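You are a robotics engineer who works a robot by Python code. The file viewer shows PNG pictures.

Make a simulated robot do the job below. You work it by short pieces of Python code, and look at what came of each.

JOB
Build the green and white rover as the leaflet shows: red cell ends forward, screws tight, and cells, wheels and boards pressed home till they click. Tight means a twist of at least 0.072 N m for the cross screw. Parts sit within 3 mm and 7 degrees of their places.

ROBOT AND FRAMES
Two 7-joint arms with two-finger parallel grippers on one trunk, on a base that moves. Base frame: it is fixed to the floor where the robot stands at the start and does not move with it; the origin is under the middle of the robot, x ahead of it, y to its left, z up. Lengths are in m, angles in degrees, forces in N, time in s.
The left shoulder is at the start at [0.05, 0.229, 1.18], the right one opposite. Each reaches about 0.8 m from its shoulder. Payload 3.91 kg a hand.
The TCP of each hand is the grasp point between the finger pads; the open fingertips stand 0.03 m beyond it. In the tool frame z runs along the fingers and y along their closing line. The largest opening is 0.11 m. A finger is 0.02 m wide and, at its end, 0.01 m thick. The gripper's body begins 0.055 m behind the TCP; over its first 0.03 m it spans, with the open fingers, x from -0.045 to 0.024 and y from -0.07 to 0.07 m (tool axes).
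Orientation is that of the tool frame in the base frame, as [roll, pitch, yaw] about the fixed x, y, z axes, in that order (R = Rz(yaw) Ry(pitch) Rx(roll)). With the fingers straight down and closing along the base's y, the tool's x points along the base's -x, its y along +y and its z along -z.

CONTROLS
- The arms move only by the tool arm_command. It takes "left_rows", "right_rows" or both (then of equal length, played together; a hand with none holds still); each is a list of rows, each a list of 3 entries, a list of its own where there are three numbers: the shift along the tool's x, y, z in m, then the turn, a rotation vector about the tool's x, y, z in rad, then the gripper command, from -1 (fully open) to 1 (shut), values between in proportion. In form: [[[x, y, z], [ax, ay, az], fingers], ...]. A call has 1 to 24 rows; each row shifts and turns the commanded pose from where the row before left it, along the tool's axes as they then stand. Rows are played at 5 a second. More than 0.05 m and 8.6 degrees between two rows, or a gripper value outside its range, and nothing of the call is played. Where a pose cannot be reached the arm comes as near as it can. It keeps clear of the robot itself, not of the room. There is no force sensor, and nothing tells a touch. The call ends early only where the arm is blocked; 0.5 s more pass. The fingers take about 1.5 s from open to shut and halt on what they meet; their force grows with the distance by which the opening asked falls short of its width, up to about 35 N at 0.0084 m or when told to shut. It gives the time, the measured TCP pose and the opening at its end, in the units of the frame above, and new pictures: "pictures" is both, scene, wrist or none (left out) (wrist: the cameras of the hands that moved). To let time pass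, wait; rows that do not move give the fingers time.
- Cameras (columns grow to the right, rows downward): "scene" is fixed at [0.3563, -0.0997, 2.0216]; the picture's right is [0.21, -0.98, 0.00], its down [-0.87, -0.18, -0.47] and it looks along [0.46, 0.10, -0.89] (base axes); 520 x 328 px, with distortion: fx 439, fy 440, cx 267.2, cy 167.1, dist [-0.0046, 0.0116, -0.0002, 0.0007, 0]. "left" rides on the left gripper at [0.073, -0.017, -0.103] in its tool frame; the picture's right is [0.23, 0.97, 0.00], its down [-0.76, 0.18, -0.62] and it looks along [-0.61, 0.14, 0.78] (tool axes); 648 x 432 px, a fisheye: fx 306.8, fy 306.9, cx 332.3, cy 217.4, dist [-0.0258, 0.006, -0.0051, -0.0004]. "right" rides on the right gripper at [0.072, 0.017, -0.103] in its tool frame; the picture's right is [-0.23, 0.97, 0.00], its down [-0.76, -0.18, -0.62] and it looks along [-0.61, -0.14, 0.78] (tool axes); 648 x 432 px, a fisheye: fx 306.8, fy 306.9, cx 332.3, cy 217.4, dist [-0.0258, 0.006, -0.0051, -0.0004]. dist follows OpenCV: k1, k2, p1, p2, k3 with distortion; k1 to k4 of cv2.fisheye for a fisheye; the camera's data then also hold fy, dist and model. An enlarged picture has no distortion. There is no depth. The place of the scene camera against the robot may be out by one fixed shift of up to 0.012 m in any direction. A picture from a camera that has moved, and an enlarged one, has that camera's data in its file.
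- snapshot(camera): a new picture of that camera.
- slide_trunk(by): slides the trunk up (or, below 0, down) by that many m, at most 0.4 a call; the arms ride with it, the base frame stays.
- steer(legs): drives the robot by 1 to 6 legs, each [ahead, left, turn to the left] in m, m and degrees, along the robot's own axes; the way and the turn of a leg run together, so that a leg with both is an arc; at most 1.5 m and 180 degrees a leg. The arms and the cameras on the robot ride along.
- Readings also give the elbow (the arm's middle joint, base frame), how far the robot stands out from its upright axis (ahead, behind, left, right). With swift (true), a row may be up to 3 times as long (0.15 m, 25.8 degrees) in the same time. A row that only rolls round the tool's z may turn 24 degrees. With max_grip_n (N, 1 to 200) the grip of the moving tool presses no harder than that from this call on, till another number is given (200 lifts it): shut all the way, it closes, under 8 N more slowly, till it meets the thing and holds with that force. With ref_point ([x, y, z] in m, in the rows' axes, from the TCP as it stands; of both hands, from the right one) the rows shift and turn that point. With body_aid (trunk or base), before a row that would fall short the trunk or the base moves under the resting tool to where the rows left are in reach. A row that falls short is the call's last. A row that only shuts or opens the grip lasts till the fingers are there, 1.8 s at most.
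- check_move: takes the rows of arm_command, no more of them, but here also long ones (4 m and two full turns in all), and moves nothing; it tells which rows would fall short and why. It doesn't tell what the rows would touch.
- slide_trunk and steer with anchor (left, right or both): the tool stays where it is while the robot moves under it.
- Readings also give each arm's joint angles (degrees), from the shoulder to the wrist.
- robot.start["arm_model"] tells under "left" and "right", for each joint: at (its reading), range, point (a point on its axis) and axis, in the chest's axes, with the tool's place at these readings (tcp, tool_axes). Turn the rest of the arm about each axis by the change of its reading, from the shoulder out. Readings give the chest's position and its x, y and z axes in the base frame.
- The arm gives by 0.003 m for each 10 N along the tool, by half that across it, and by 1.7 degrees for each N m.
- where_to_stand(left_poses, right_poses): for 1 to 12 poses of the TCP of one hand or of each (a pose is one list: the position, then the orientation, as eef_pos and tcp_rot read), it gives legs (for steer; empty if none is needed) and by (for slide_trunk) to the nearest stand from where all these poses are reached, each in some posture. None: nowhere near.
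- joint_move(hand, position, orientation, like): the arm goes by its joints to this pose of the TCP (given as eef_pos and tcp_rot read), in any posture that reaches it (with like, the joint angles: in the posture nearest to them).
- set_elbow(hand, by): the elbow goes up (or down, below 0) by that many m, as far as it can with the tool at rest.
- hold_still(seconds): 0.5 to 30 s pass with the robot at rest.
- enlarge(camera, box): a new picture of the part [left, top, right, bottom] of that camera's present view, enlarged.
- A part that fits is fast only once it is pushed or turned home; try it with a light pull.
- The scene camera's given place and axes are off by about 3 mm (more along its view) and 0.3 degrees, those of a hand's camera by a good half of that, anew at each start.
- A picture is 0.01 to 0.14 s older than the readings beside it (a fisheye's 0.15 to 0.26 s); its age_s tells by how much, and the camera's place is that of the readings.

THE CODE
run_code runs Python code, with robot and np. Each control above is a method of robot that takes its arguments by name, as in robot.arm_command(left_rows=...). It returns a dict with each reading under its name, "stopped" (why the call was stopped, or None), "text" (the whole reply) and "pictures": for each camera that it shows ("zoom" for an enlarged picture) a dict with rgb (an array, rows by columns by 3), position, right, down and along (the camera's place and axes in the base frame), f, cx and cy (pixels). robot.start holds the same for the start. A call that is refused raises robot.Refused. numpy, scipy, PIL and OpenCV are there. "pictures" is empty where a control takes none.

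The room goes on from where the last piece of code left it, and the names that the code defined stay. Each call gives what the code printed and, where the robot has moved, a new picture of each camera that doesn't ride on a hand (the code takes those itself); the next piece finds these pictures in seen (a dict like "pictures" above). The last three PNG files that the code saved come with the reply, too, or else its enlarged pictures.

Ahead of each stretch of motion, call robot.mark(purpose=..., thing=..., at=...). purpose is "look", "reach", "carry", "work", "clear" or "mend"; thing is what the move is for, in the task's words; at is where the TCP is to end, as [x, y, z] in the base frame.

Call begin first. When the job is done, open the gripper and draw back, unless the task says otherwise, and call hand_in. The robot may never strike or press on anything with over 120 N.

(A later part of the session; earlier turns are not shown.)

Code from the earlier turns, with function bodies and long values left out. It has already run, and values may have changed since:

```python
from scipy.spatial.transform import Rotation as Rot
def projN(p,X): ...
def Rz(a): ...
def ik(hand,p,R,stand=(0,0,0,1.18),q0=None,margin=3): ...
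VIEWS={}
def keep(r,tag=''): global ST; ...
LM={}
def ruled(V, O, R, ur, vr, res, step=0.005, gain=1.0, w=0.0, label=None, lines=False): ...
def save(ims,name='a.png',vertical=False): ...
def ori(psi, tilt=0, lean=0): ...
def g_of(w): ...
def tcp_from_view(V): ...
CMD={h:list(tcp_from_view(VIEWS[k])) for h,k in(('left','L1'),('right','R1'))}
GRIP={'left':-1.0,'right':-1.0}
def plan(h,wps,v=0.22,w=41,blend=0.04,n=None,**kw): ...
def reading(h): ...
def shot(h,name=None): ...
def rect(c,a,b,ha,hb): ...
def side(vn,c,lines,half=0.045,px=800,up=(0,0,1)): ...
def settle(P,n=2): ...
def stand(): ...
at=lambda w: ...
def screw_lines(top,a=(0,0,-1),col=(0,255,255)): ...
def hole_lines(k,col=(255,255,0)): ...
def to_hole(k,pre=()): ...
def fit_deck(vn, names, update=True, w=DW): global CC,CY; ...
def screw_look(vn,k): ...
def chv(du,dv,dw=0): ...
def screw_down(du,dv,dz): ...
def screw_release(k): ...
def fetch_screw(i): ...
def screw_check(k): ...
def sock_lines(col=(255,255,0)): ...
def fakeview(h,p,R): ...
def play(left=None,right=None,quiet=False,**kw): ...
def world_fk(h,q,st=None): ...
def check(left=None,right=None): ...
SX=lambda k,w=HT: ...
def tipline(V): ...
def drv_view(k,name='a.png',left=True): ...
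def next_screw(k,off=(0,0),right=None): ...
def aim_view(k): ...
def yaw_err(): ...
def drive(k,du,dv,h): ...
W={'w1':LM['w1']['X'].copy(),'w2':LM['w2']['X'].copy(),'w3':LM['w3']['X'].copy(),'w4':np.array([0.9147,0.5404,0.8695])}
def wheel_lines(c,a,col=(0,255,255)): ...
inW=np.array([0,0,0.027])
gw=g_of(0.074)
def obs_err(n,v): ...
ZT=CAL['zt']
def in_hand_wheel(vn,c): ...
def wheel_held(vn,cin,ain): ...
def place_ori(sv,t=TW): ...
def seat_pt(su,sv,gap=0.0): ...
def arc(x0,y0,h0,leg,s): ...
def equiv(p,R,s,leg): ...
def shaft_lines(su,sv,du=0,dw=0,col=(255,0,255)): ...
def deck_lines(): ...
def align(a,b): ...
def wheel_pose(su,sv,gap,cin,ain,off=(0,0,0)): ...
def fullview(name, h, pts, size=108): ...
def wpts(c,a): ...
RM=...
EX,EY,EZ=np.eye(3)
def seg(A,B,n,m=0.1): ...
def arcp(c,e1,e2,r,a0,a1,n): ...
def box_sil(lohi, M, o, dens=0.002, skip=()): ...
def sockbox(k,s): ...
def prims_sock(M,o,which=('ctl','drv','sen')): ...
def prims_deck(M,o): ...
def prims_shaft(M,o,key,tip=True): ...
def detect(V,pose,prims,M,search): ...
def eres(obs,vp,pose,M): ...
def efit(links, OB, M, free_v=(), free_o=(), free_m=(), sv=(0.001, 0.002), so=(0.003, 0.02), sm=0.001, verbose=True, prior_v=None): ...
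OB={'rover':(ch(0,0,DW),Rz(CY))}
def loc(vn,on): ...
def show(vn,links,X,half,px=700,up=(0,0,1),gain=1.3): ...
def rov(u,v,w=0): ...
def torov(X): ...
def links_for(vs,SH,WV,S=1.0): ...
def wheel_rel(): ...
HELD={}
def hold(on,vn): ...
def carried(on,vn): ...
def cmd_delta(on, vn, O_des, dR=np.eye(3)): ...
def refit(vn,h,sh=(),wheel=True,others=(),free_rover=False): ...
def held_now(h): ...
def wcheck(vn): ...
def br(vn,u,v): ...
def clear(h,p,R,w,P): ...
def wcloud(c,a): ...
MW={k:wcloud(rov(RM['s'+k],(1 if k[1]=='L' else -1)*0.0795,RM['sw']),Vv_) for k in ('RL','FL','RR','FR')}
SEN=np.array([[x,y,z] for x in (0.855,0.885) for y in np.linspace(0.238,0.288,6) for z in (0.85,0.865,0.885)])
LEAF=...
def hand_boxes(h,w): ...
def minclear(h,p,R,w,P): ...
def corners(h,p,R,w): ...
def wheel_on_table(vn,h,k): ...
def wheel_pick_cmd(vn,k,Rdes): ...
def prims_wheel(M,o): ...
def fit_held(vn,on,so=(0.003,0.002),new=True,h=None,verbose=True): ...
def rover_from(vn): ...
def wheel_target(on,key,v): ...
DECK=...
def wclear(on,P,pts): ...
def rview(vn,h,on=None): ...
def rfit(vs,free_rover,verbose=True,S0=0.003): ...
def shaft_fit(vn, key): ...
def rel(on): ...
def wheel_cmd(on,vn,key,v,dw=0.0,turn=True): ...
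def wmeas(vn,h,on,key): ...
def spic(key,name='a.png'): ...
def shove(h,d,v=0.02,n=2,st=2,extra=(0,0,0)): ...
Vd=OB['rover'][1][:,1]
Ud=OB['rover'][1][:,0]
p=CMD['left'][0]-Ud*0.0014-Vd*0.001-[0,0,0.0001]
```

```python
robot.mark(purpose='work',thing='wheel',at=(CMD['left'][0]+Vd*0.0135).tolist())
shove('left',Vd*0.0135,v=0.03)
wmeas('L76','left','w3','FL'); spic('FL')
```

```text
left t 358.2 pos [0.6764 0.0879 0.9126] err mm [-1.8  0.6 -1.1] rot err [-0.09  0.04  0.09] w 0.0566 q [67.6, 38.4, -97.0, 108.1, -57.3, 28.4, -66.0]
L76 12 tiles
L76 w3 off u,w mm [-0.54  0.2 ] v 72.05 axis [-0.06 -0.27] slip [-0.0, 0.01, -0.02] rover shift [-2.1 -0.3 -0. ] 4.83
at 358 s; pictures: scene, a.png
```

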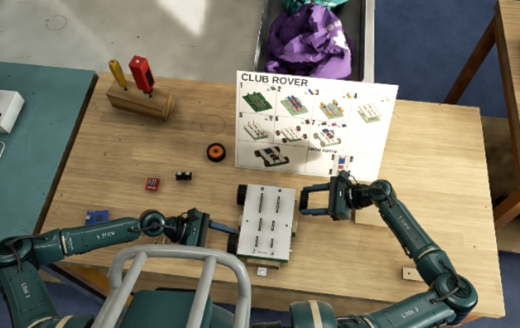

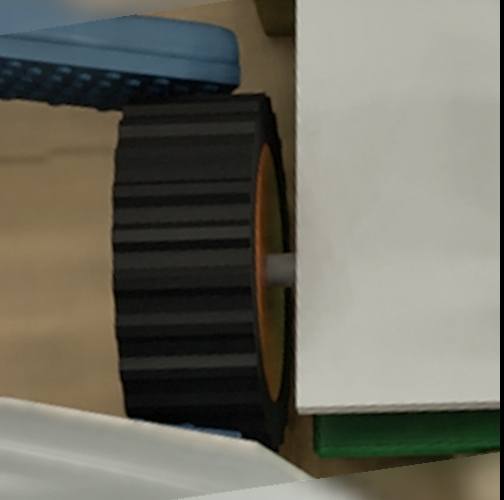

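```python
robot.mark(purpose='work',thing='wheel',at=(CMD['left'][0]+Vd*0.005).tolist())
shove('left',Vd*0.005,v=0.03)
wmeas('L77','left','w3','FL'); spic('FL')
```

```text
left t 359.1 pos [0.6766 0.0937 0.9116] err mm [-1.2  1.4 -2.1] rot err [-0.09  0.08 -0.  ] w 0.0566 q [67.2, 39.1, -96.5, 108.0, -56.9, 29.2, -66.9]
L77 12 tiles
L77 w3 off u,w mm [-0.44 -0.08] v 76.59 axis [ 0.05 -0.24] slip [-0.0, -0.0, -0.02] rover shift [-1.6  0.6 -0.5] 4.9
at 359 s; pictures: scene, a.png
```

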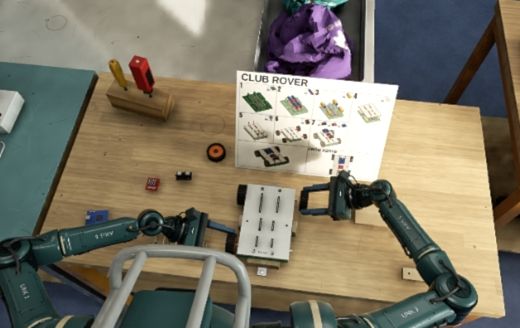

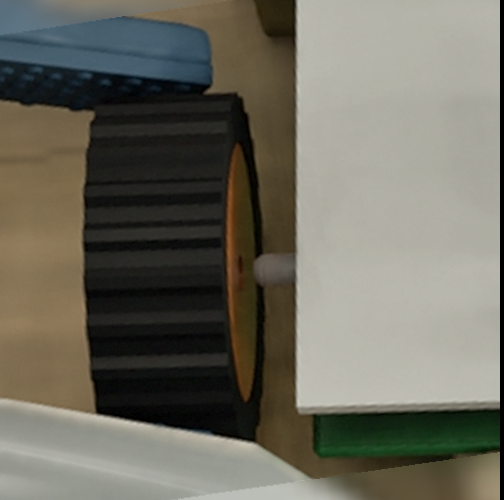

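```python
robot.mark(purpose='work',thing='wheel',at=(CMD['left'][0]-Vd*0.008).tolist())
shove('left',-Vd*0.0085,v=0.015,n=3,extra=Ud*0.0001)
wmeas('L78','left','w3','FL'); spic('FL')
```

```text
left t 360.4 pos [0.677  0.084  0.9126] err mm [-1.6  0.1 -1.1] rot err [-0.09  0.08 -0.1 ] w 0.0566 q [67.6, 37.8, -97.1, 107.9, -57.7, 28.2, -65.6]
L78 12 tiles
L78 w3 off u,w mm [-0.37  0.06] v 69.26 axis [ 0.12 -0.27] slip [-0.01, 0.0, -0.03] rover shift [-1.2 -0.   0.4] 4.94
at 360 s; pictures: scene, a.png
```

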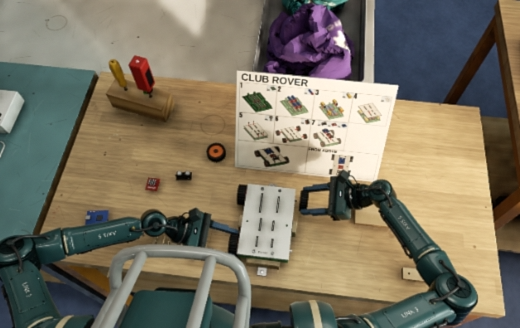

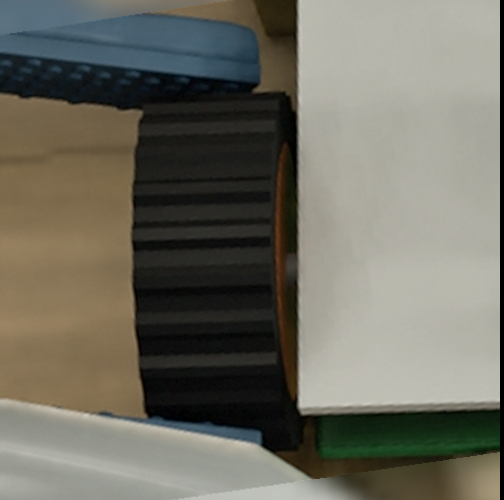

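```python
robot.mark(purpose='work',thing='wheel',at=(CMD['left'][0]-Vd*0.003).tolist())
shove('left',-Vd*0.009,v=0.02,n=3)
wmeas('L79','left','w3','FL'); spic('FL')
```

```text
left t 361.7 pos [0.6772 0.0808 0.9132] err mm [-2.1  5.9 -0.5] rot err [0.4  0.13 0.2 ] w 0.0566 q [68.7, 37.0, -98.3, 108.1, -58.9, 27.0, -63.4]
L79 12 tiles
L79 w3 off u,w mm [0.05 0.19] v 67.31 axis [0.38 0.13] slip [-0.01, 0.0, -0.02] rover shift [-1.  -1.6  0. ] 5.49
at 362 s; pictures: scene, a.png
```

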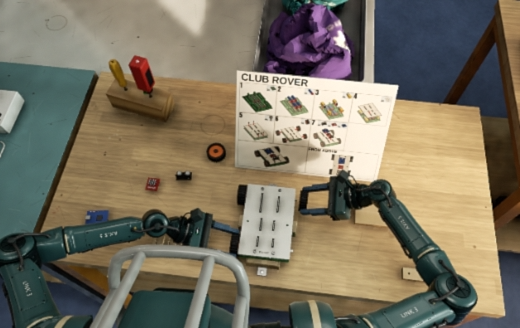

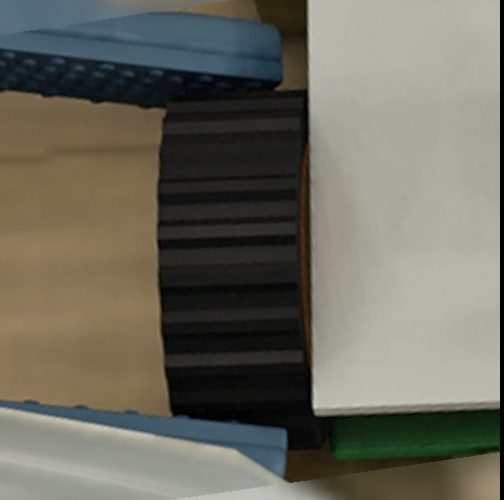

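```python
robot.mark(purpose='work',thing='wheel',at=(CMD['left'][0]+Vd*0.008).tolist())
shove('left',Vd*0.008,v=0.015,n=3)
wmeas('L80','left','w3','FL'); spic('FL')
```

```text
left t 363.0 pos [0.6782 0.0833 0.9126] err mm [-0.5  0.4 -1.1] rot err [-0.09  0.08 -0.  ] w 0.0566 q [67.6, 37.6, -97.1, 107.9, -58.0, 27.9, -65.1]
L80 12 tiles
L80 w3 off u,w mm [-0.07  0.19] v 68.06 axis [ 0.27 -0.3 ] slip [-0.0, -0.0, -0.01] rover shift [-1.8 -0.9 -0.2] 5.17
at 363 s; pictures: scene, a.png
```

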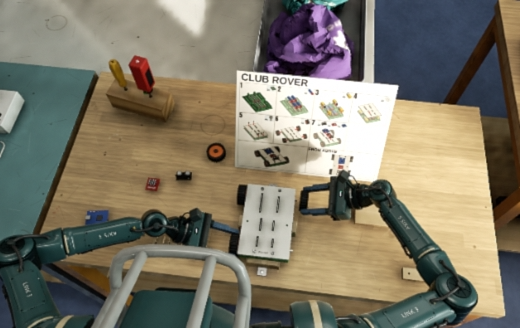

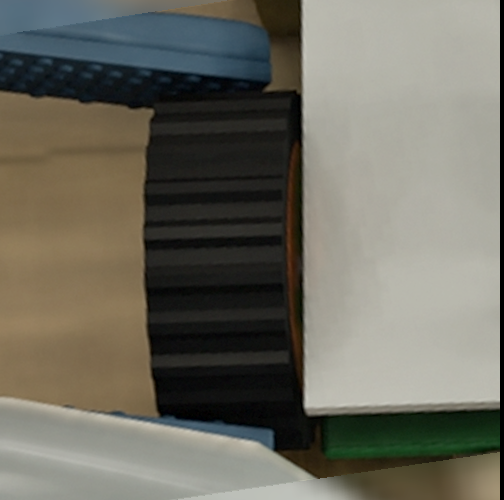

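```python
robot.mark(purpose='work',thing='wheel',at=(CMD['left'][0]+Vd*0.002).tolist())
shove('left',Vd*0.0018,v=0.015,n=1)
wmeas('L81','left','w3','FL'); spic('FL')
```

```text
left t 363.7 pos [0.6783 0.0845 0.9127] err mm [-0.2 -0.2 -1. ] rot err [-0.18 -0.02  0.08] w 0.0566 q [67.4, 37.9, -96.9, 108.0, -57.8, 28.1, -65.5]
L81 12 tiles
L81 w3 off u,w mm [-0.21  0.2 ] v 68.23 axis [-0.07 -0.38] slip [-0.01, -0.0, -0.02] rover shift [-1.4 -0.3 -0.3] 4.87
at 364 s; pictures: scene, a.png
```

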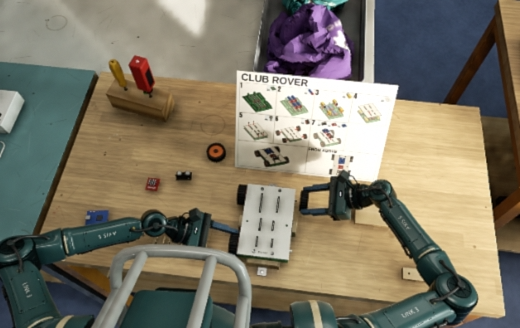

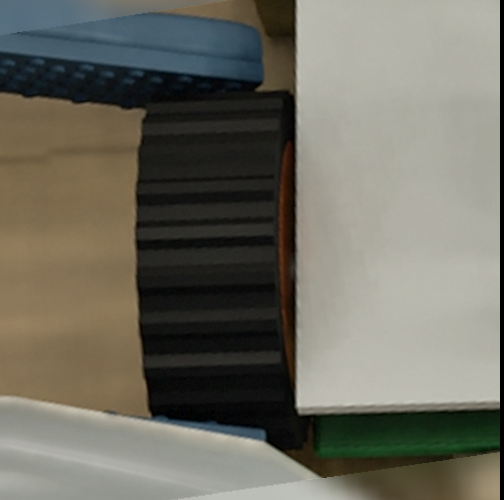

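```python
robot.mark(purpose='clear',thing='wheel',at=(CMD['left'][0]+Vd*0.045).tolist())
p=CMD['left'][0]-Vd*0.001; R=CMD['left'][1]
play(left=[(p,R,1),(p,R,gw)],quiet=True)
wmeas('R47','right','w1','RR')
pr,Rr=wheel_cmd('w1','R47','RR',0.0762)
play(left=settle(plan('left',[(p+Vd*0.045+[0,0,0.012],R,gw)],v=0.1)),right=settle(plan('right',[(pr,Rr,1)],v=0.02,n=2)))
wmeas('R48','right','w1','RR'); spic('RR')
fullview('L82','left',[rov(u,v,w) for u in np.linspace(-0.104,0.104,27) for v in np.linspace(-0.078,0.092,17) for w in (0.012,-0.017,-0.04)]); rfit(['L82'],False,verbose=False)
def mounted(vn,key):
    s=1 if key[1]=='L' else -1; on='m'+key; OB[on]=(rov(RM['s'+key],s*0.068,RM['sw']),align(EY,s*OB['rover'][1][:,1]) if s>0 else OB['rover'][1]@Rz(180))
    for S in (0.002,0.0007):
        L=[(vn,on,detect(VIEWS[vn],OB[on],prims_wheel(RM,loc(vn,on)),RM,S))]; efit(L,OB,RM,free_o=[on],so=(0.003,0.05),verbose=S<0.001)
    rel(on); print('sd',np.round(np.sqrt(np.diag(efit.cov))*[1000,1000,1000,57,57,57],2)); return show(vn,L,OB[on][0]+s*Vd*0.015,0.04,600)
save([mounted('L82','RL'),mounted('L82','FL')],'b.png')
```

```text
R47 12 tiles
R47 w1 off u,w mm [1.16 0.88] v 81.12 axis [-0.55 -0.29] slip [-0.01, 0.01, 0.01] rover shift [-0.6  1.2  0.2] 4.89
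left t 365.7 pos [0.673  0.1295 0.9257] err mm [-2.  1.  0.] rot err [-0.28 -0.12 -0.25] w 0.0744 q [67.4, 45.2, -94.1, 109.5, -52.2, 34.1, -72.1]
right t 365.7 pos [ 0.8397 -0.1168  0.9136] err mm [ 0.6 -0.4  0.6] rot err [ 0.04 -0.28 -0.25] w 0.0563 q [43.3, 68.3, -61.6, 89.1, -39.8, 56.9, -91.3]
R48 12 tiles
R48 w1 off u,w mm [-0.53  0.47] v 75.75 axis [-0.06  0.2 ] slip [-0.01, 0.0, -0.01] rover shift [-1.1  0.3  0.7] 4.86
L82 10 tiles
L82 mRL {'w_lip': (24, 0.01), 'w_rec': (36, 0.04), 'w_cap1': (12, 0.04)}
mRL in rover mm [ 71.32  68.26 -15.32] axis [-0.01 57.27 -1.59]
sd [0.28 0.2  0.28 0.25 2.84 0.12]
L82 mFL {'w_lip': (24, 0.01), 'w_rec': (36, 0.05), 'w_cap1': (12, 0.04)}
mFL in rover mm [-72.53  68.19 -15.3 ] axis [-0.23 57.27 -1.53]
sd [0.04 0.21 0.28 0.27 2.84 0.13]
at 366 s; pictures: scene, a.png, b.png
```

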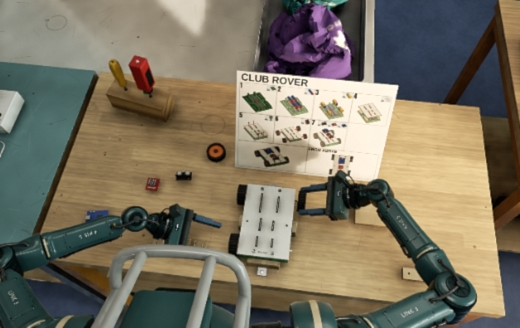

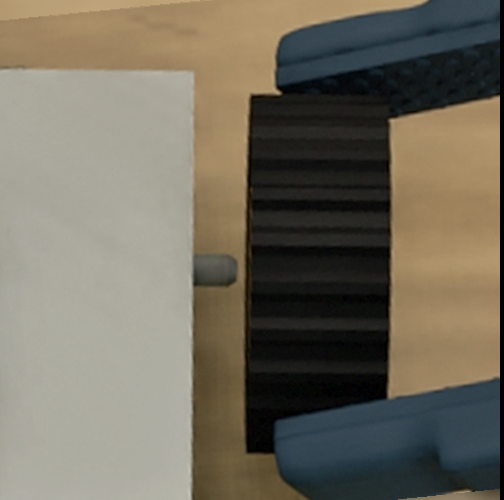

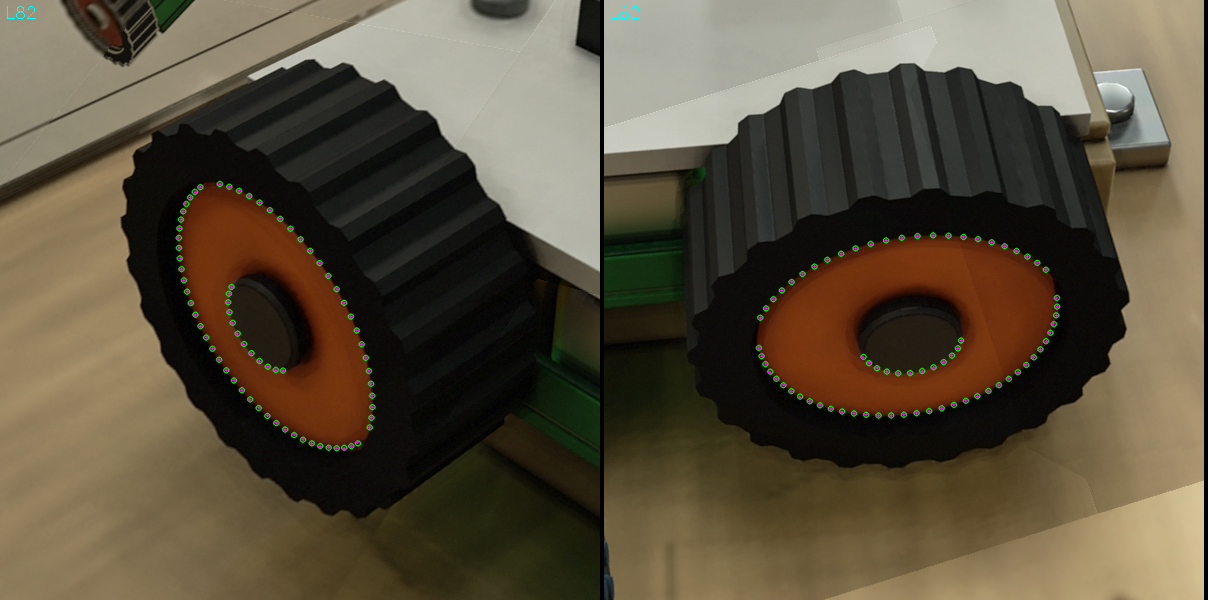

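```python
p=CMD['right'][0]+Ud*0.0004-[0,0,0.0004]; R=CMD['right'][1]
robot.mark(purpose='work',thing='wheel',at=(p+Vd*0.006).tolist())
play(right=settle([(p+Vd*0.0008,R,1),(p+Vd*0.003,R,1),(p+Vd*0.0055,R,1)]))
wmeas('R49','right','w1','RR'); spic('RR')
```

```text
right t 367.0 pos [ 0.8404 -0.1091  0.9132] err mm [1.4 1.8 0.6] rot err [ 0.04 -0.33 -0.34] w 0.0563 q [43.5, 67.8, -61.7, 89.4, -40.3, 56.2, -90.7]
R49 13 tiles
R49 w1 off u,w mm [-0.31  0.27] v 71.56 axis [-0.11  0.19] slip [-0.0, -0.0, 0.0] rover shift [-0.5  3.1 -0. ] 4.83
at 367 s; pictures: scene, a.png
```

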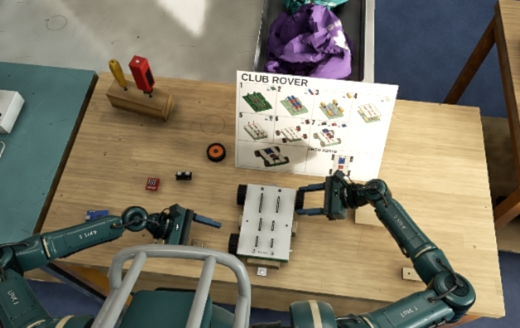

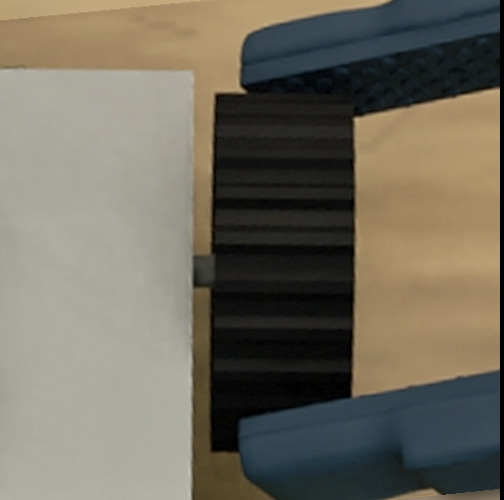

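```python
robot.mark(purpose='work',thing='wheel',at=(CMD['right'][0]+Vd*0.004).tolist())
shove('right',Vd*0.010,v=0.02,n=3)
wmeas('R50','right','w1','RR'); spic('RR')
```

```text
right t 368.2 pos [ 0.8387 -0.1075  0.9134] err mm [ 0.5 -6.6  0.8] rot err [-0.15 -0.45 -0.11] w 0.0563 q [43.9, 67.3, -61.8, 89.6, -41.2, 56.0, -89.8]
R50 13 tiles
R50 w1 off u,w mm [-0.17  0.42] v 66.7 axis [-0.17  0.3 ] slip [-0.01, 0.01, -0.0] rover shift [-1.5  0.6  0.3] 5.1
at 368 s; pictures: scene, a.png
```

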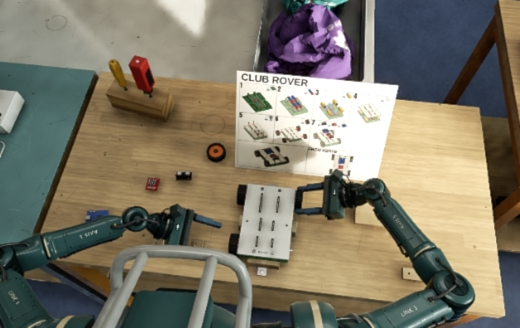

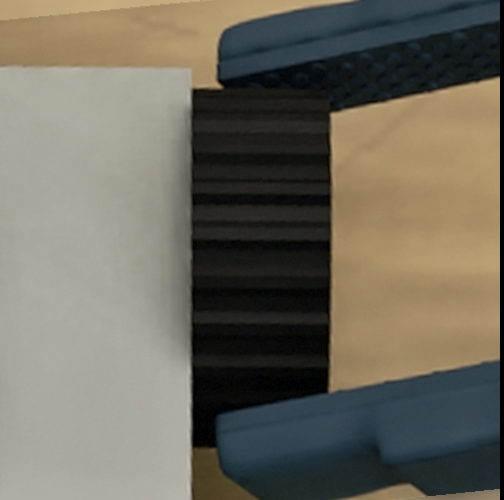

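```python
robot.mark(purpose='work',thing='wheel',at=(CMD['right'][0]-Vd*0.009).tolist())
shove('right',-Vd*0.0092,v=0.015,n=3)
wmeas('R51','right','w1','RR'); spic('RR')
```

```text
right t 369.7 pos [ 0.839  -0.1085  0.9127] err mm [0.  1.6 0.1] rot err [ 0.23 -0.26 -0.05] w 0.0565 q [43.2, 67.6, -61.4, 89.4, -40.3, 56.0, -90.7]
R51 13 tiles
R51 w1 off u,w mm [-0.19  0.35] v 67.38 axis [-0.24 -0.11] slip [-0.02, 0.01, -0.03] rover shift [-1.3 -1.   0. ] 5.06
at 370 s; pictures: scene, a.png
```

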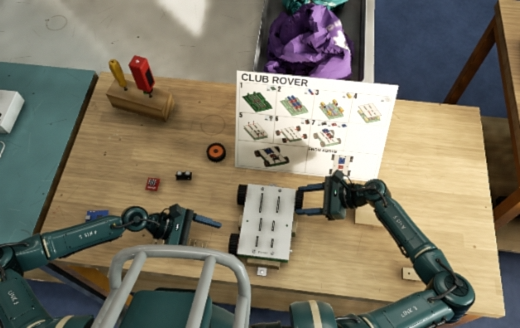

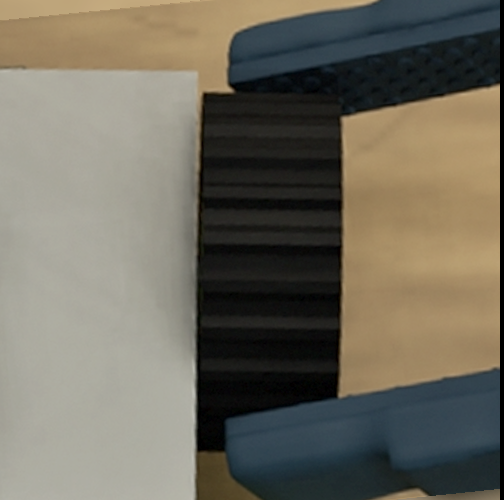

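```python
BD={'ctl':(np.array([0.6832,0.4616,0.8597]),103.3,0.0295,0.0256),'drv':(np.array([0.8193,0.3428,0.8597]),94.9,0.0176,0.0197),'sen':(np.array([0.8633,0.261,0.8597]),192.2,0.013,0.0226)}
def best_views(X,n=4):
    out=[]
    for k,V in VIEWS.items():
        if 'pos' not in V: continue
        d=np.linalg.norm(X-V['pos']); f=0
        for p in V['z']:
            if (X-p['position'])@p['along']<=0: continue
            uv=projN(p,X); H,W_=p['rgb'].shape[:2]
            if 20<uv[0]<W_-20 and 20<uv[1]<H-20: f=max(f,p['f'])
        if f: out.append((round(d/f*1000,3),k))
    return sorted(out)[:n]
ims=[]
for k,(c,yaw,a,b) in BD.items():
    bv=best_views(c,4); print(k,bv)
    R=Rz(yaw); ims.append(np.hstack([side(v,c,[(rect(c,R[:,0],R[:,1],a,b),(0,255,255))],0.045,390) for _,v in bv]))
save(ims,'a.png',vertical=True)
```

```text
ctl [(np.float64(0.363), 'L6'), (np.float64(0.417), 'L0'), (np.float64(0.449), 'L1'), (np.float64(0.485), 'L2')]
drv [(np.float64(0.191), 'L14'), (np.float64(0.282), 'L10'), (np.float64(0.397), 'R41'), (np.float64(0.423), 'L1')]
sen [(np.float64(0.141), 'R42'), (np.float64(0.237), 'L16'), (np.float64(0.287), 'L7'), (np.float64(0.333), 'L1')]
at 370 s; pictures: a.png
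```

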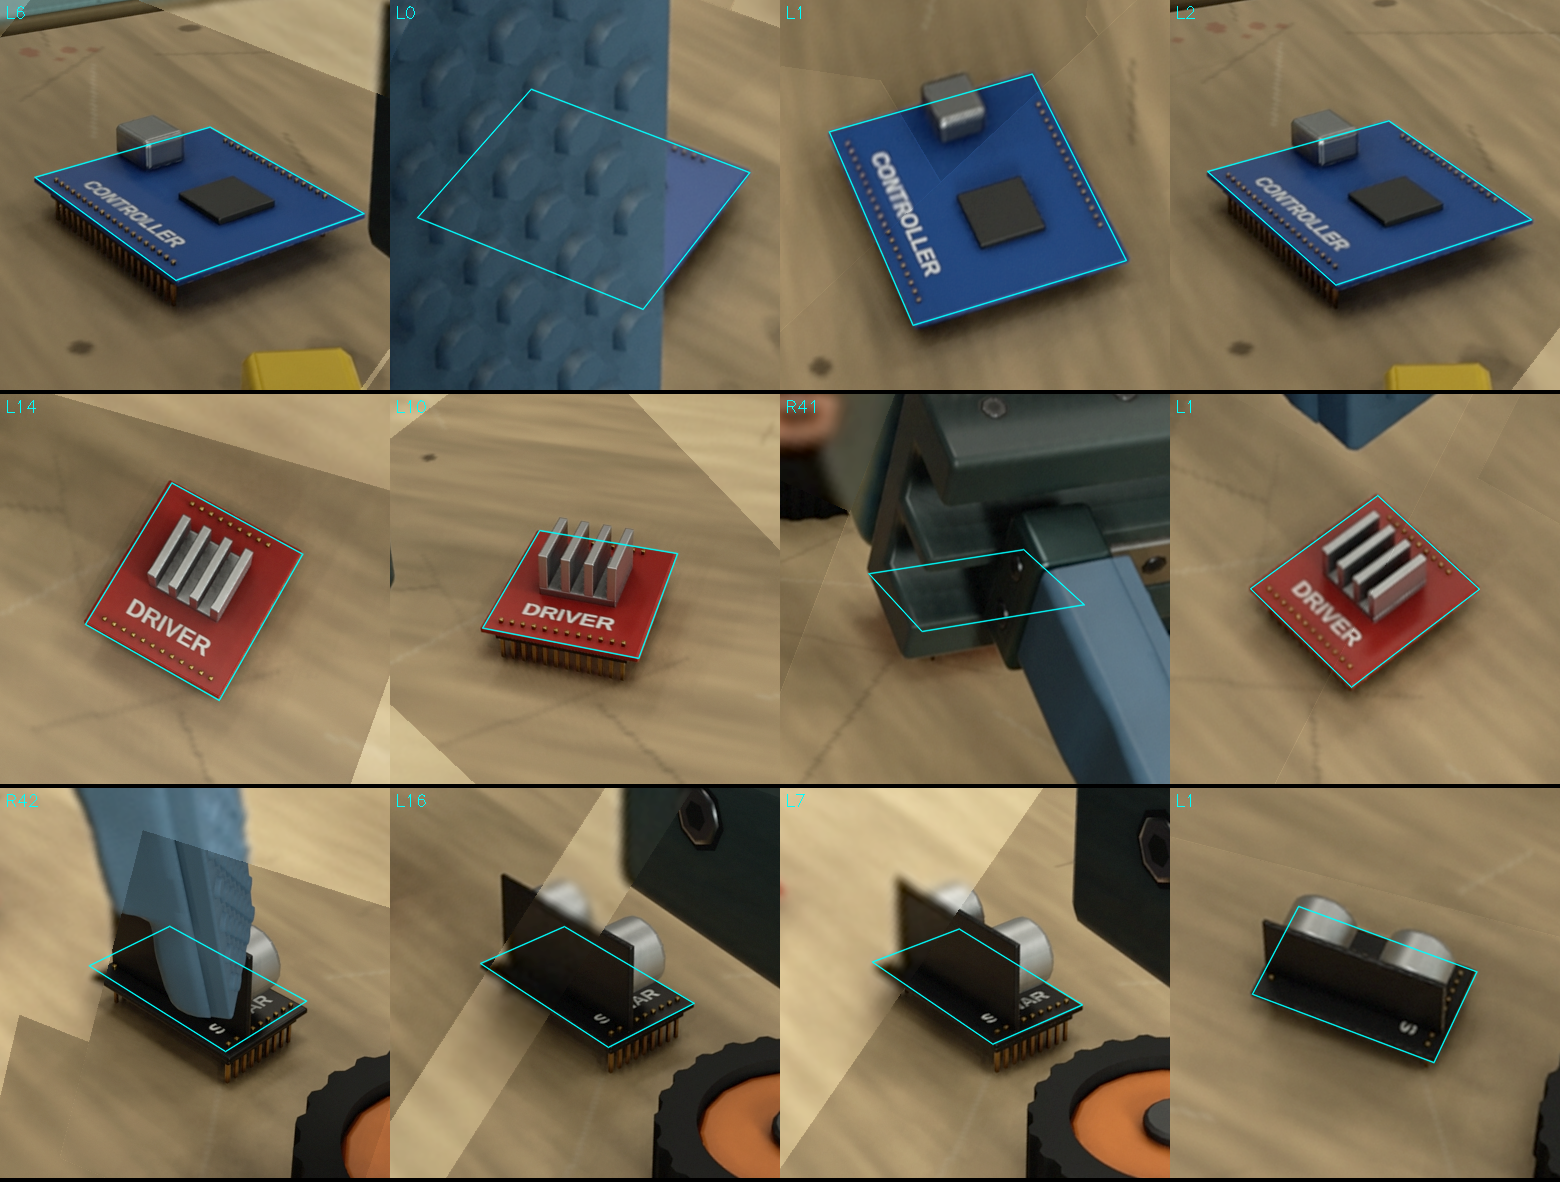

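```python
for k,(c,yaw,a,b) in BD.items():
    q,e,_=ik('left',c+[0,0,0.025],ori(yaw+90,0),stand(),[90,35,-100,90,-90,80,30]); 
    q2,e2,_=ik('left',rov(RM['u'+k],0,0.035),ori(95,0),stand(),[90,25,-100,90,-90,80,-70]); print(k,q.round(),round(e,1),q2.round(),round(e2,1))
R2=ori(-10,-28); pR=W['w2']-R2@inW+[0,0,0.045]
c,yaw,a,b=BD['ctl']; RC=ori(yaw+90,0); pC=c+[0,0,0.025+0.035]; gC=g_of(0.075)
cr,cRr=CMD['right']; pn=cr+Vd*0.0012
CMDsave=CMD['right']; CMD['right']=[pn,cRr]; GRIP['right']=gw
PR=plan('right',[(pn-Vd*0.033+[0,0,0.012],cRr,gw),(np.array([0.825,-0.10,1.0]),ori(-60,35),gw),(np.array([0.86,0.06,1.015]),ori(-25,-5),gw),(pR+[-0.025,0.0,0.045],R2,gw),(pR,R2,gw)],v_start=0.08,start_len=0.02)
CMD['right']=CMDsave; GRIP['right']=1.0
PL=plan('left',[(np.array([0.675,0.24,0.975]),ori(110,35),gw),(pC+[0,-0.03,0.04],ori(180,3),gC),(pC,RC,gC)],n=len(PR))
print(len(PL),len(PR),[minclear('right',r[0],r[1],0.074,corners('left',l[0],l[1],0.074))[1] for l,r in zip(PL,PR)])
print('hand',[minclear('right',r[0],r[1],0.074,np.vstack([MW['RL'],MW['RR'],LEAF,DECK,SEN]))[1] for r in PR])
print(check(left=PL,right=[(pn,cRr,1)]+PR)['text'])
for h,P in(('left',PL),('right',PR)):
    q=ST[h+'_joint angles']
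    for i,(p,R,g) in enumerate(P):
        q,e,a=ik(h,p,R,stand(),q)
        if i%4==0 or i==len(P)-1: print(h,i,q.round())
```

```text
ctl [  86.   61. -104.   98.  -94.   73.   36.] 0.0 [ 88. -17. -96.  55. -88.  84. -28.] 0.0
drv [  84.   29. -101.   71.  -90.   76.   32.] 0.0 [ 87. -11. -94.  75. -92.  86. -14.] 0.0
sen [  84.   13. -100.   57.  -89.   77.  131.] 0.0 [ 86.  -9. -93.  86. -94.  87.  -5.] 0.0
19 19 [214, 254, 284, 312, 333, 330, 311, 290, 269, 251, 237, 227, 212, 192, 166, 141, 132, 141, 152]
hand [7, 9, 12, 11, 18, 28, 36, 51, 49, 51, 52, 54, 57, 57, 49, 57, 49, 22, 15]
every row is in reach
left 0 [ 72.  47. -97. 112. -55.  33. -66.]
left 4 [  95.   57. -107.  121.  -76.   45.  -31.]
left 8 [ 102.   62. -111.  120.  -84.   54.   -5.]
left 12 [ 105.   62. -114.  115.  -87.   64.   15.]
left 16 [ 106.   60. -118.  105.  -87.   73.   31.]
left 18 [ 102.   60. -119.  100.  -87.   71.   36.]
right 0 [ 44.  68. -61.  89. -40.  57. -91.]
right 4 [ 57.  67. -63.  93. -56.  73. -80.]
right 8 [ 75.  51. -69.  94. -77.  90. -73.]
right 12 [ 85.  29. -79.  87. -95.  97. -79.]
right 16 [  88.    2.  -92.   60. -117.   85.  -93.]
right 18 [  83.   -6.  -95.   44. -120.   76.  -99.]
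at 370 s; pictures: scene
```

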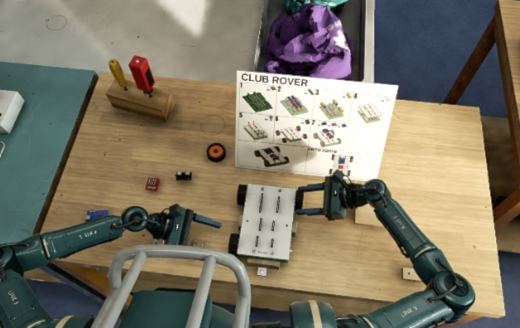

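```python
robot.mark(purpose='clear',thing='wheel',at=(pn-Vd*0.04).tolist())
play(right=[(pn,cRr,1),(pn,cRr,gw)],quiet=True)
PR=plan('right',[(pn-Vd*0.045+[0,0,0.018],cRr,gw),(np.array([0.825,-0.11,1.0]),ori(-60,35),gw),(np.array([0.855,0.06,1.015]),ori(-25,-5),gw),(pR+[-0.025,0.003,0.045],R2,gw),(pR,R2,gw)],v_start=0.08,start_len=0.02,v_end=0.08,end_len=0.03)
PL=plan('left',[(np.array([0.675,0.24,0.975]),ori(110,35),gw),(pC+[0,-0.03,0.04],ori(180,3),gC),(pC,RC,gC)],n=len(PR))
cl_=[minclear('right',r[0],r[1],0.074,np.vstack([MW['RL'],MW['RR'],LEAF,DECK,SEN]))[1] for r in PR]; print(len(PR),cl_)
assert min(cl_[2:])>=12
robot.mark(purpose='reach',thing='wheel',at=(pR-[0,0,0.045]).tolist())
play(left=settle(PL),right=settle(PR))
L2_=wheel_on_table('R52','right','w2')
fullview('L83','left',[c+Rz(yaw)@[x,y,z] for x in np.linspace(-0.04,0.04,9) for y in np.linspace(-0.035,0.035,8) for z in (-0.01,0.01)])
save([show('R52',L2_,W['w2'],0.07,700),side('L83',c,[(rect(c,Rz(yaw)[:,0],Rz(yaw)[:,1],a,b),(0,255,255))],0.045,850)],'a.png')
```

```text
21 [7, 10, 22, 21, 20, 26, 34, 44, 51, 50, 54, 54, 58, 57, 48, 54, 54, 36, 25, 17, 15]
left t 375.1 pos [0.6833 0.462  0.9161] err mm [ 0.1  0.4 -3.6] rot err [-0.26  0.25 -0.3 ] w 0.0744 q [104.4, 58.1, -122.5, 98.9, -85.1, 69.1, 35.4]
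right t 375.1 pos [0.9487 0.1924 0.9289] err mm [ 1.3  1.  -0.4] rot err [ 0.09 -0.02 -0.15] w 0.0736 q [82.5, -5.9, -94.0, 43.1, -120.6, 76.1, -99.7]
R52 4 tiles
R52 w2 {'w_lip': (24, 0.0), 'w_rec': (36, 0.05), 'w_cap1': (12, 0.03)}
w2 [0.9594 0.1891 0.85  ] axis [-0.25  0.06 57.3 ]
L83 8 tiles
at 375 s; pictures: scene, a.png
```

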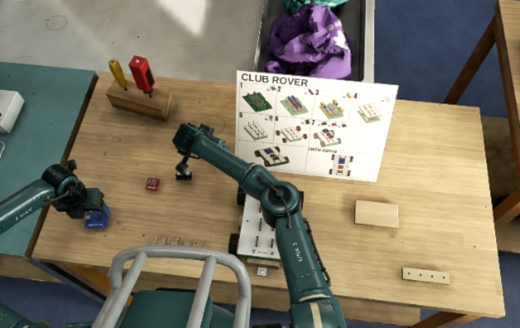

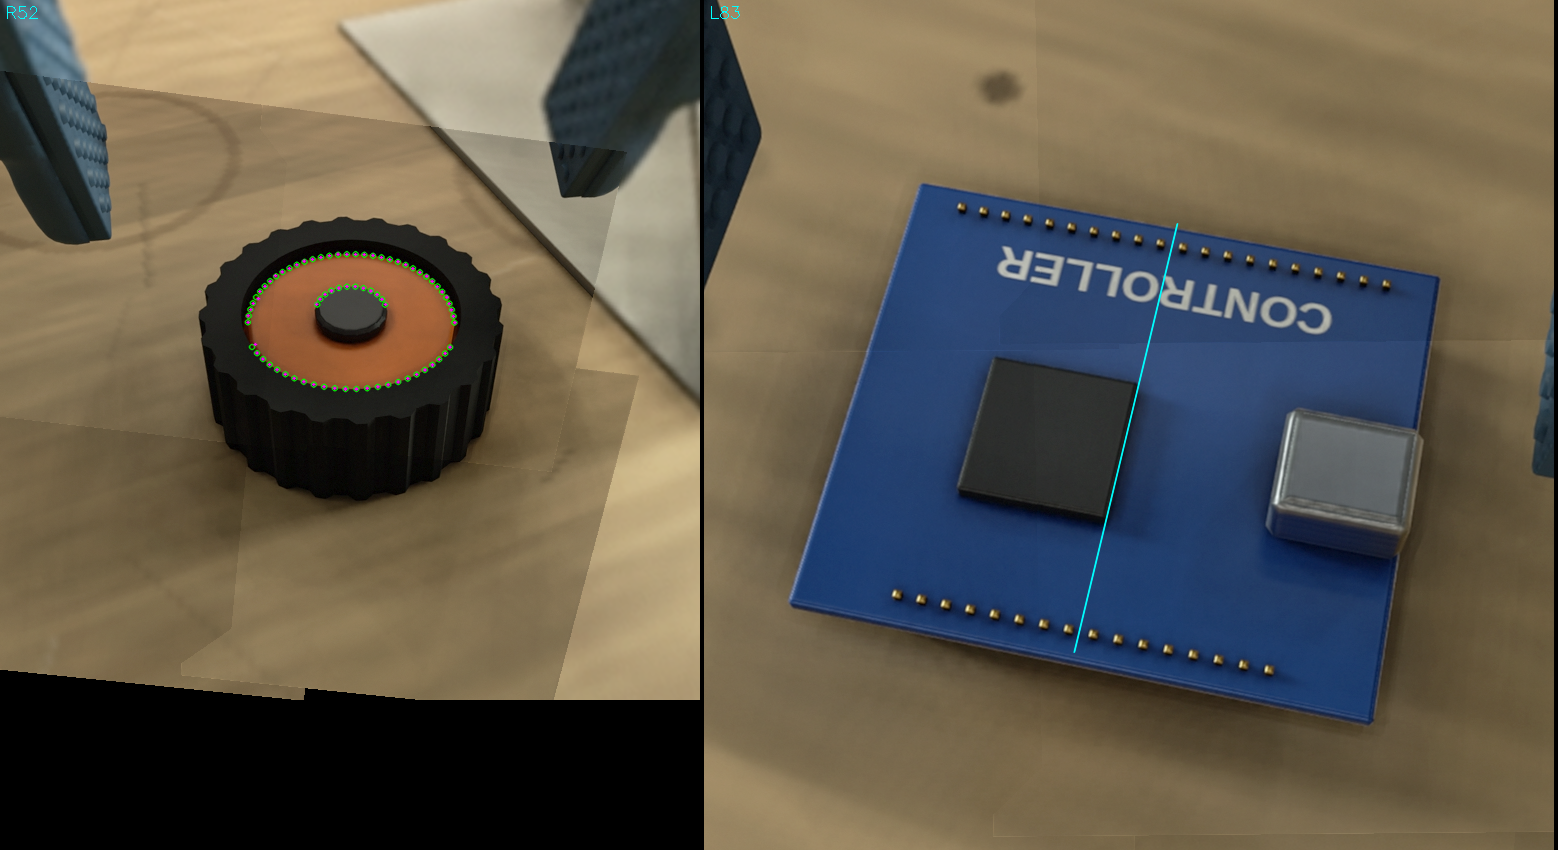

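```python
RM.update(tp=0.0016,actl=0.0295,bctl=0.0256,adrv=0.0176,bdrv=0.0197,asen=0.013,bsen=0.0226)
BCH={'ctl':0,'drv':1,'sen':0}
def prims_board(k,M,o):
    return [dict(tag=k+str(i),fn=fn,inside=c,pol=+1,thr=8,ch=BCH[k]) for i,(fn,c) in enumerate(box_sil(lambda M:((-M['a'+k],-M['b'+k],-M['tp']),(M['a'+k],M['b'+k],0)),M,o,dens=0.001)) if abs(fn(M,o)[1][0][2])<0.5]
def box_sil(lohi,M,o,dens=0.002,skip=()):
    lo,hi=map(np.array,lohi(M)); out=[]
    for ax in range(3):
        j,k=[(1,2),(0,2),(0,1)][ax]
        for sj in (0,1):
            for sk in (0,1):
                fj=(o[j]>hi[j]) if sj else (o[j]<lo[j]); fk_=(o[k]>hi[k]) if sk else (o[k]<lo[k])
                if fj!=fk_:
                    n=int(np.clip((hi[ax]-lo[ax])/dens,3,12 if dens>0.0015 else 24)); mg=0.15 if dens>0.0015 else 0.04
                    def fn(M,o,ax=ax,j=j,k=k,sj=sj,sk=sk,n=n,mg=mg):
                        L=lohi(M); A=np.zeros(3); A[j]=L[sj][j]; A[k]=L[sk][k]; B_=A.copy(); A[ax]=L[0][ax]; B_[ax]=L[1][ax]; return seg(A,B_,n,mg)
                    out.append((fn,(lo+hi)/2))
    return out
for k,(c_,y_,_,_) in BD.items(): OB[k]=(c_.copy(),Rz(y_))
pnp_ok=[k for k in LM if LM[k]['live']]
for k,vs in (('ctl',['L83','L6','L1','L2']),('drv',['L14','L10','L1']),('sen',['L16','L1'])):
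    for S in (0.002,0.0008):
        L=[(v,k,detect(VIEWS[v],OB[k],prims_board(k,RM,loc(v,k)),RM,S)) for v in vs]
        efit(L,OB,RM,free_v=['L83'] if k=='ctl' else [],free_o=[k],free_m=['a'+k,'b'+k],so=(0.003,0.02),verbose=S<0.001)
    print(k,OB[k][0],np.round(Rot.from_matrix(OB[k][1]).as_euler('xyz',degrees=True),2),RM['a'+k]*2000,RM['b'+k]*2000)
    if k=='ctl': Lc=L
O,R=OB['ctl']
save([ruled(VIEWS['L83'],O,R,(-0.034,0.034),(-0.03,0.03),0.00008,0.005,gain=1.3,w=0.0003),show('L6',Lc,O,0.042,700)],'a.png')
```

```text
L83 ctl {'ctl0': (24, 0.03), 'ctl1': (24, 0.01), 'ctl2': (24, 0.02), 'ctl3': (24, 0.05)}
L6 ctl {'ctl0': (24, 0.05), 'ctl1': (21, 0.1), 'ctl2': (13, 0.2), 'ctl3': (24, 0.07)}
L1 ctl {'ctl0': (24, 0.05), 'ctl1': (23, 0.15), 'ctl2': (24, 0.97), 'ctl3': (19, 0.45)}
L2 ctl {'ctl0': (24, 0.04), 'ctl1': (17, 0.25), 'ctl2': (6, 0.01), 'ctl3': (20, 0.03)}
L83 moved from reading [0.33 0.79 0.36] [-0.01  0.08 -0.13]
ctl [0.6834 0.4628 0.8592] [ -0.17   0.3  103.6 ] 59.49021327833644 51.64379591866182
L14 drv {'drv0': (24, 0.02), 'drv1': (24, 0.05), 'drv2': (24, 0.04), 'drv3': (24, 0.04)}
L10 drv {'drv0': (18, 0.02), 'drv1': (23, 0.03), 'drv2': (24, 0.13), 'drv3': (24, 0.06)}
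L1 drv {'drv0': (24, 0.03), 'drv1': (12, 0.66), 'drv2': (16, 0.73), 'drv3': (24, 0.11)}
drv [0.8198 0.3436 0.859 ] [-0.81  0.04 94.98] 35.54742095892764 39.552823159473185
L16 sen {'sen0': (1, 0.0), 'sen1': (23, 0.06), 'sen2': (10, 0.09), 'sen3': (9, 0.62)}
L1 sen {'sen0': (17, 0.47), 'sen1': (24, 0.06), 'sen2': (10, 0.12), 'sen3': (21, 0.14)}
sen [0.864  0.2623 0.8586] [   0.49    0.03 -166.76] 25.33130371352756 46.289955806123096
at 375 s; pictures: a.png
```

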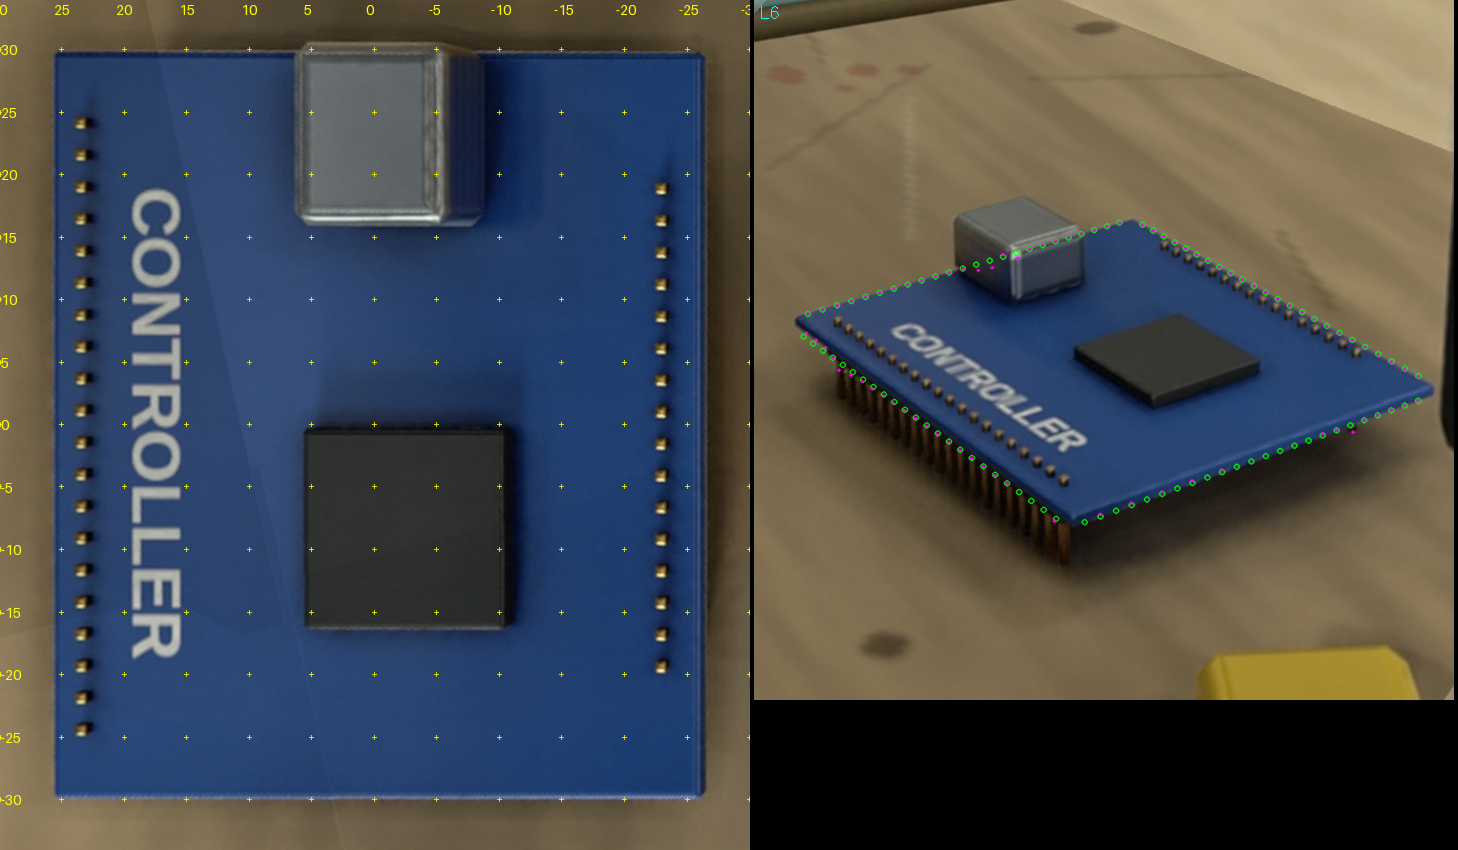

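```python
RM.update(actl=0.0296,bctl=0.0257)
def bfit(vn,k,so=(0.003,0.003),S0=0.002,verbose=True):
    for S in (S0,0.0006):
        L=[(vn,k,detect(VIEWS[vn],OB[k],prims_board(k,RM,loc(vn,k)),RM,S))]; efit(L,OB,RM,free_o=[k],so=so,verbose=verbose and S<0.001)
    return L
OB['ctl']=(OB['ctl'][0],Rz(103.6)); bfit('L83','ctl')
def board_pick_cmd(vn,k,dz=0.0,tip=0.005):
    V=VIEWS[vn]; h=V['cam']; O,R=OB[k]; yaw=np.degrees(np.arctan2(R[1,0],R[0,0])); Rd=ori(yaw+90,0)
    p,Rt=tcp_from_view(V); cp,cR=V['state']['cmd'][h]; print(k,O,yaw,'bias',np.round((p-cp)*1000,1))
    return O+[0,0,0.03-tip+dz]-(p-cp), Rd@Rt.T@cR
pl,Rl=board_pick_cmd('L83','ctl',dz=-0.001); pr,Rr=wheel_pick_cmd('R52','w2',R2)
robot.mark(purpose='reach',thing='wheel',at=pr.tolist())
gC2=g_of(0.069)
play(left=settle(plan('left',[(pl,Rl,gC2)],v=0.06,n=4),2),right=settle(plan('right',[(pr,Rr,gw)],v=0.08,n=4),2))
def bpts(k): O,R=OB[k]; return [O+R@[x,y,z] for x in np.linspace(-1,1,7)*(RM['a'+k]+0.006) for y in np.linspace(-1,1,7)*(RM['b'+k]+0.006) for z in (-0.008,0.004)]
fullview('L84','left',bpts('ctl')); Lb=bfit('L84','ctl'); hold('ctl','L84'); print(np.round(HELD['ctl'][2],4))
p,R=reading('right'); print(np.round(R.T@(W['w2']-p)*1000,1))
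save([show('L84',Lb,OB['ctl'][0],0.05,750),shot('right')['rgb']],'a.png')
```

```text
L83 ctl {'ctl0': (24, 0.02), 'ctl1': (24, 0.01), 'ctl2': (24, 0.03), 'ctl3': (24, 0.05)}
ctl [0.6838 0.4629 0.86  ] 103.60594850296278 bias [-0.1  0.8 -2.6]
w2 [0.9608 0.1886 0.8605] bias [ 1.7  1.8 -0.8]
left t 376.6 pos [0.6841 0.463  0.886 ] err mm [ 0.2  0.9 -0.5] rot err [-0.18  0.32 -0.48] w 0.0689 q [100.3, 56.8, -123.0, 97.0, -86.9, 65.2, 36.0]
right t 376.6 pos [0.9459 0.1901 0.8858] err mm [-0.7  1.   0.2] rot err [-0.24 -0.13  0.12] w 0.0736 q [78.5, -7.0, -96.2, 40.0, -122.2, 72.0, -99.5]
L84 6 tiles
L84 ctl {'ctl0': (24, 0.02), 'ctl1': (24, 0.01), 'ctl2': (24, 0.04), 'ctl3': (23, 0.05)}
ctl in hand [ 0.12  0.31 25.67] y axis [-0.9999  0.005   0.0113]
[[-0.005  -0.9999 -0.0113]
 [-1.      0.005  -0.0021]
 [ 0.0021  0.0113 -0.9999]]
[-1.2  1.2 29.3]
at 377 s; pictures: scene, a.png
```

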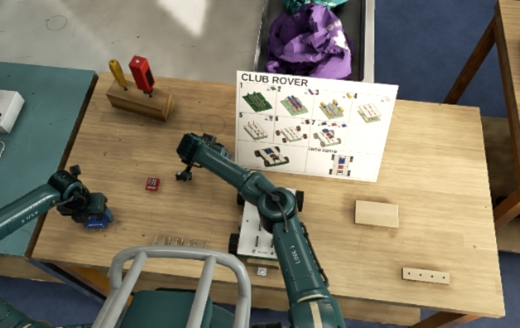

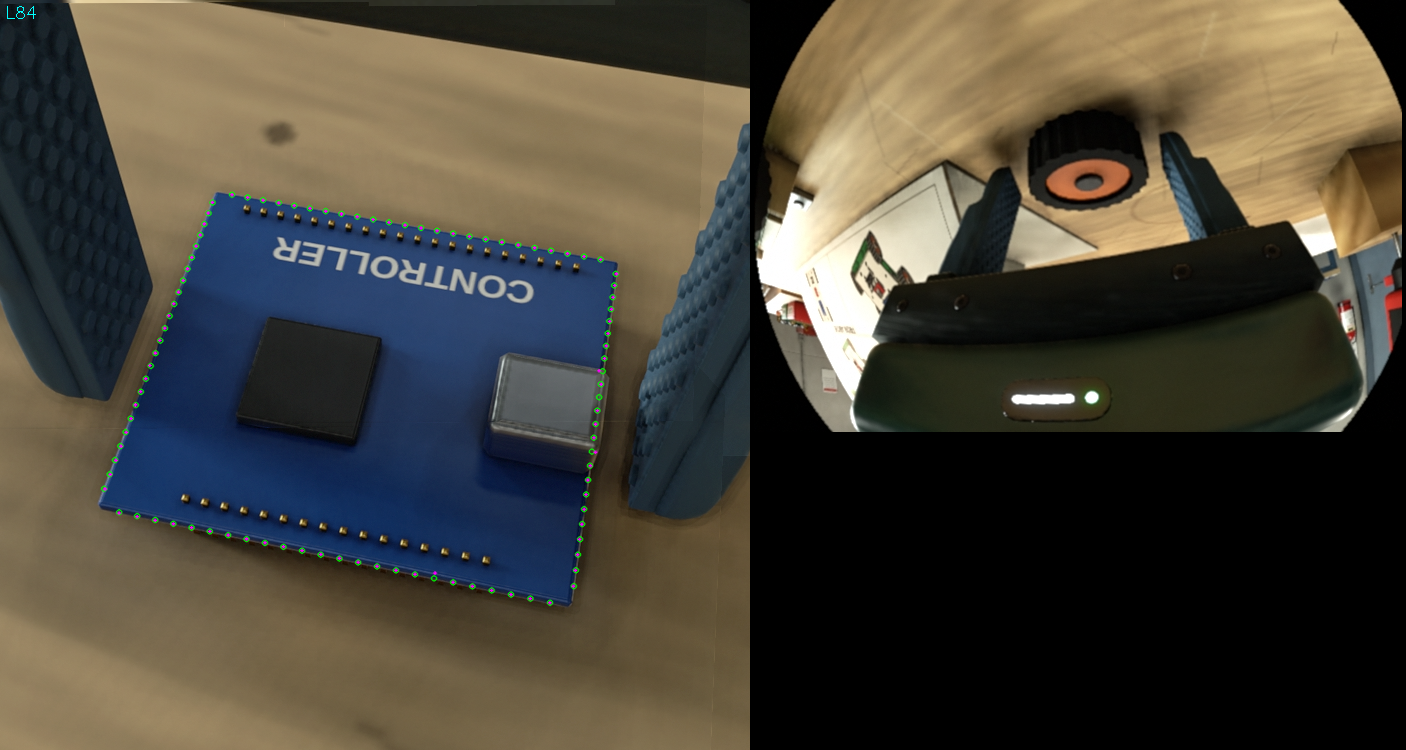

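```python
pl2=pl-[0,0,0.0008]; pr2=pr+Rr@np.array([-0.001,0,0.002])
robot.mark(purpose='reach',thing='wheel',at=pr2.tolist())
play(left=[(pl2,Rl,gC2),(pl2,Rl,1)],right=[(pr2,Rr,gw),(pr2,Rr,1)],max_grip_n=200)
LM['ctl']['live']=False
fullview('L85','left',bpts('ctl')); Lb=bfit('L85','ctl',so=(0.003,0.03)); hold('ctl','L85'); print(np.round(HELD['ctl'][2],4), np.round(Rot.from_matrix(OB['ctl'][1]).as_euler('xyz',degrees=True),2))
fullview('R53','right',wpts(W['w2'],EZ)); OB['w2']=(np.array([W['w2'][0],W['w2'][1],ZT-0.0005]),align(EY,EZ)); L2_=fit_held('R53','w2')
save([show('L85',Lb,OB['ctl'][0],0.05,750),show('R53',L2_,W['w2'],0.05,750)],'a.png')
```

```text
left t 377.9 pos [0.6838 0.4627 0.8843] err mm [-0.1  0.6 -1.4] rot err [-0.21  0.01 -0.18] w 0.0587 q [100.2, 57.0, -123.0, 97.3, -87.3, 64.9, 36.5]
right t 377.9 pos [0.949  0.1896 0.8849] err mm [0.6 0.8 0.6] rot err [-0.24 -0.13  0.12] w 0.0567 q [78.4, -7.1, -96.3, 39.4, -122.2, 71.6, -99.8]
L85 5 tiles
L85 ctl {'ctl0': (24, 0.02), 'ctl1': (24, 0.01), 'ctl2': (18, 0.06), 'ctl3': (20, 0.07)}
ctl in hand [ 0.04 -0.12 24.75] y axis [-0.9999  0.0014  0.0102]
[[-0.0014 -0.9999 -0.0102]
 [-1.      0.0014 -0.0025]
 [ 0.0025  0.0102 -0.9999]] [ -0.78   0.22 103.89]
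R53 4 tiles
R53 w2 {'w_lip': (24, 0.01), 'w_rec': (36, 0.05), 'w_cap1': (12, 0.06)}
w2 in hand [ 7.82  0.27 35.33] y axis [-0.4697 -0.0044 -0.8828]
at 378 s; pictures: scene, a.png
```

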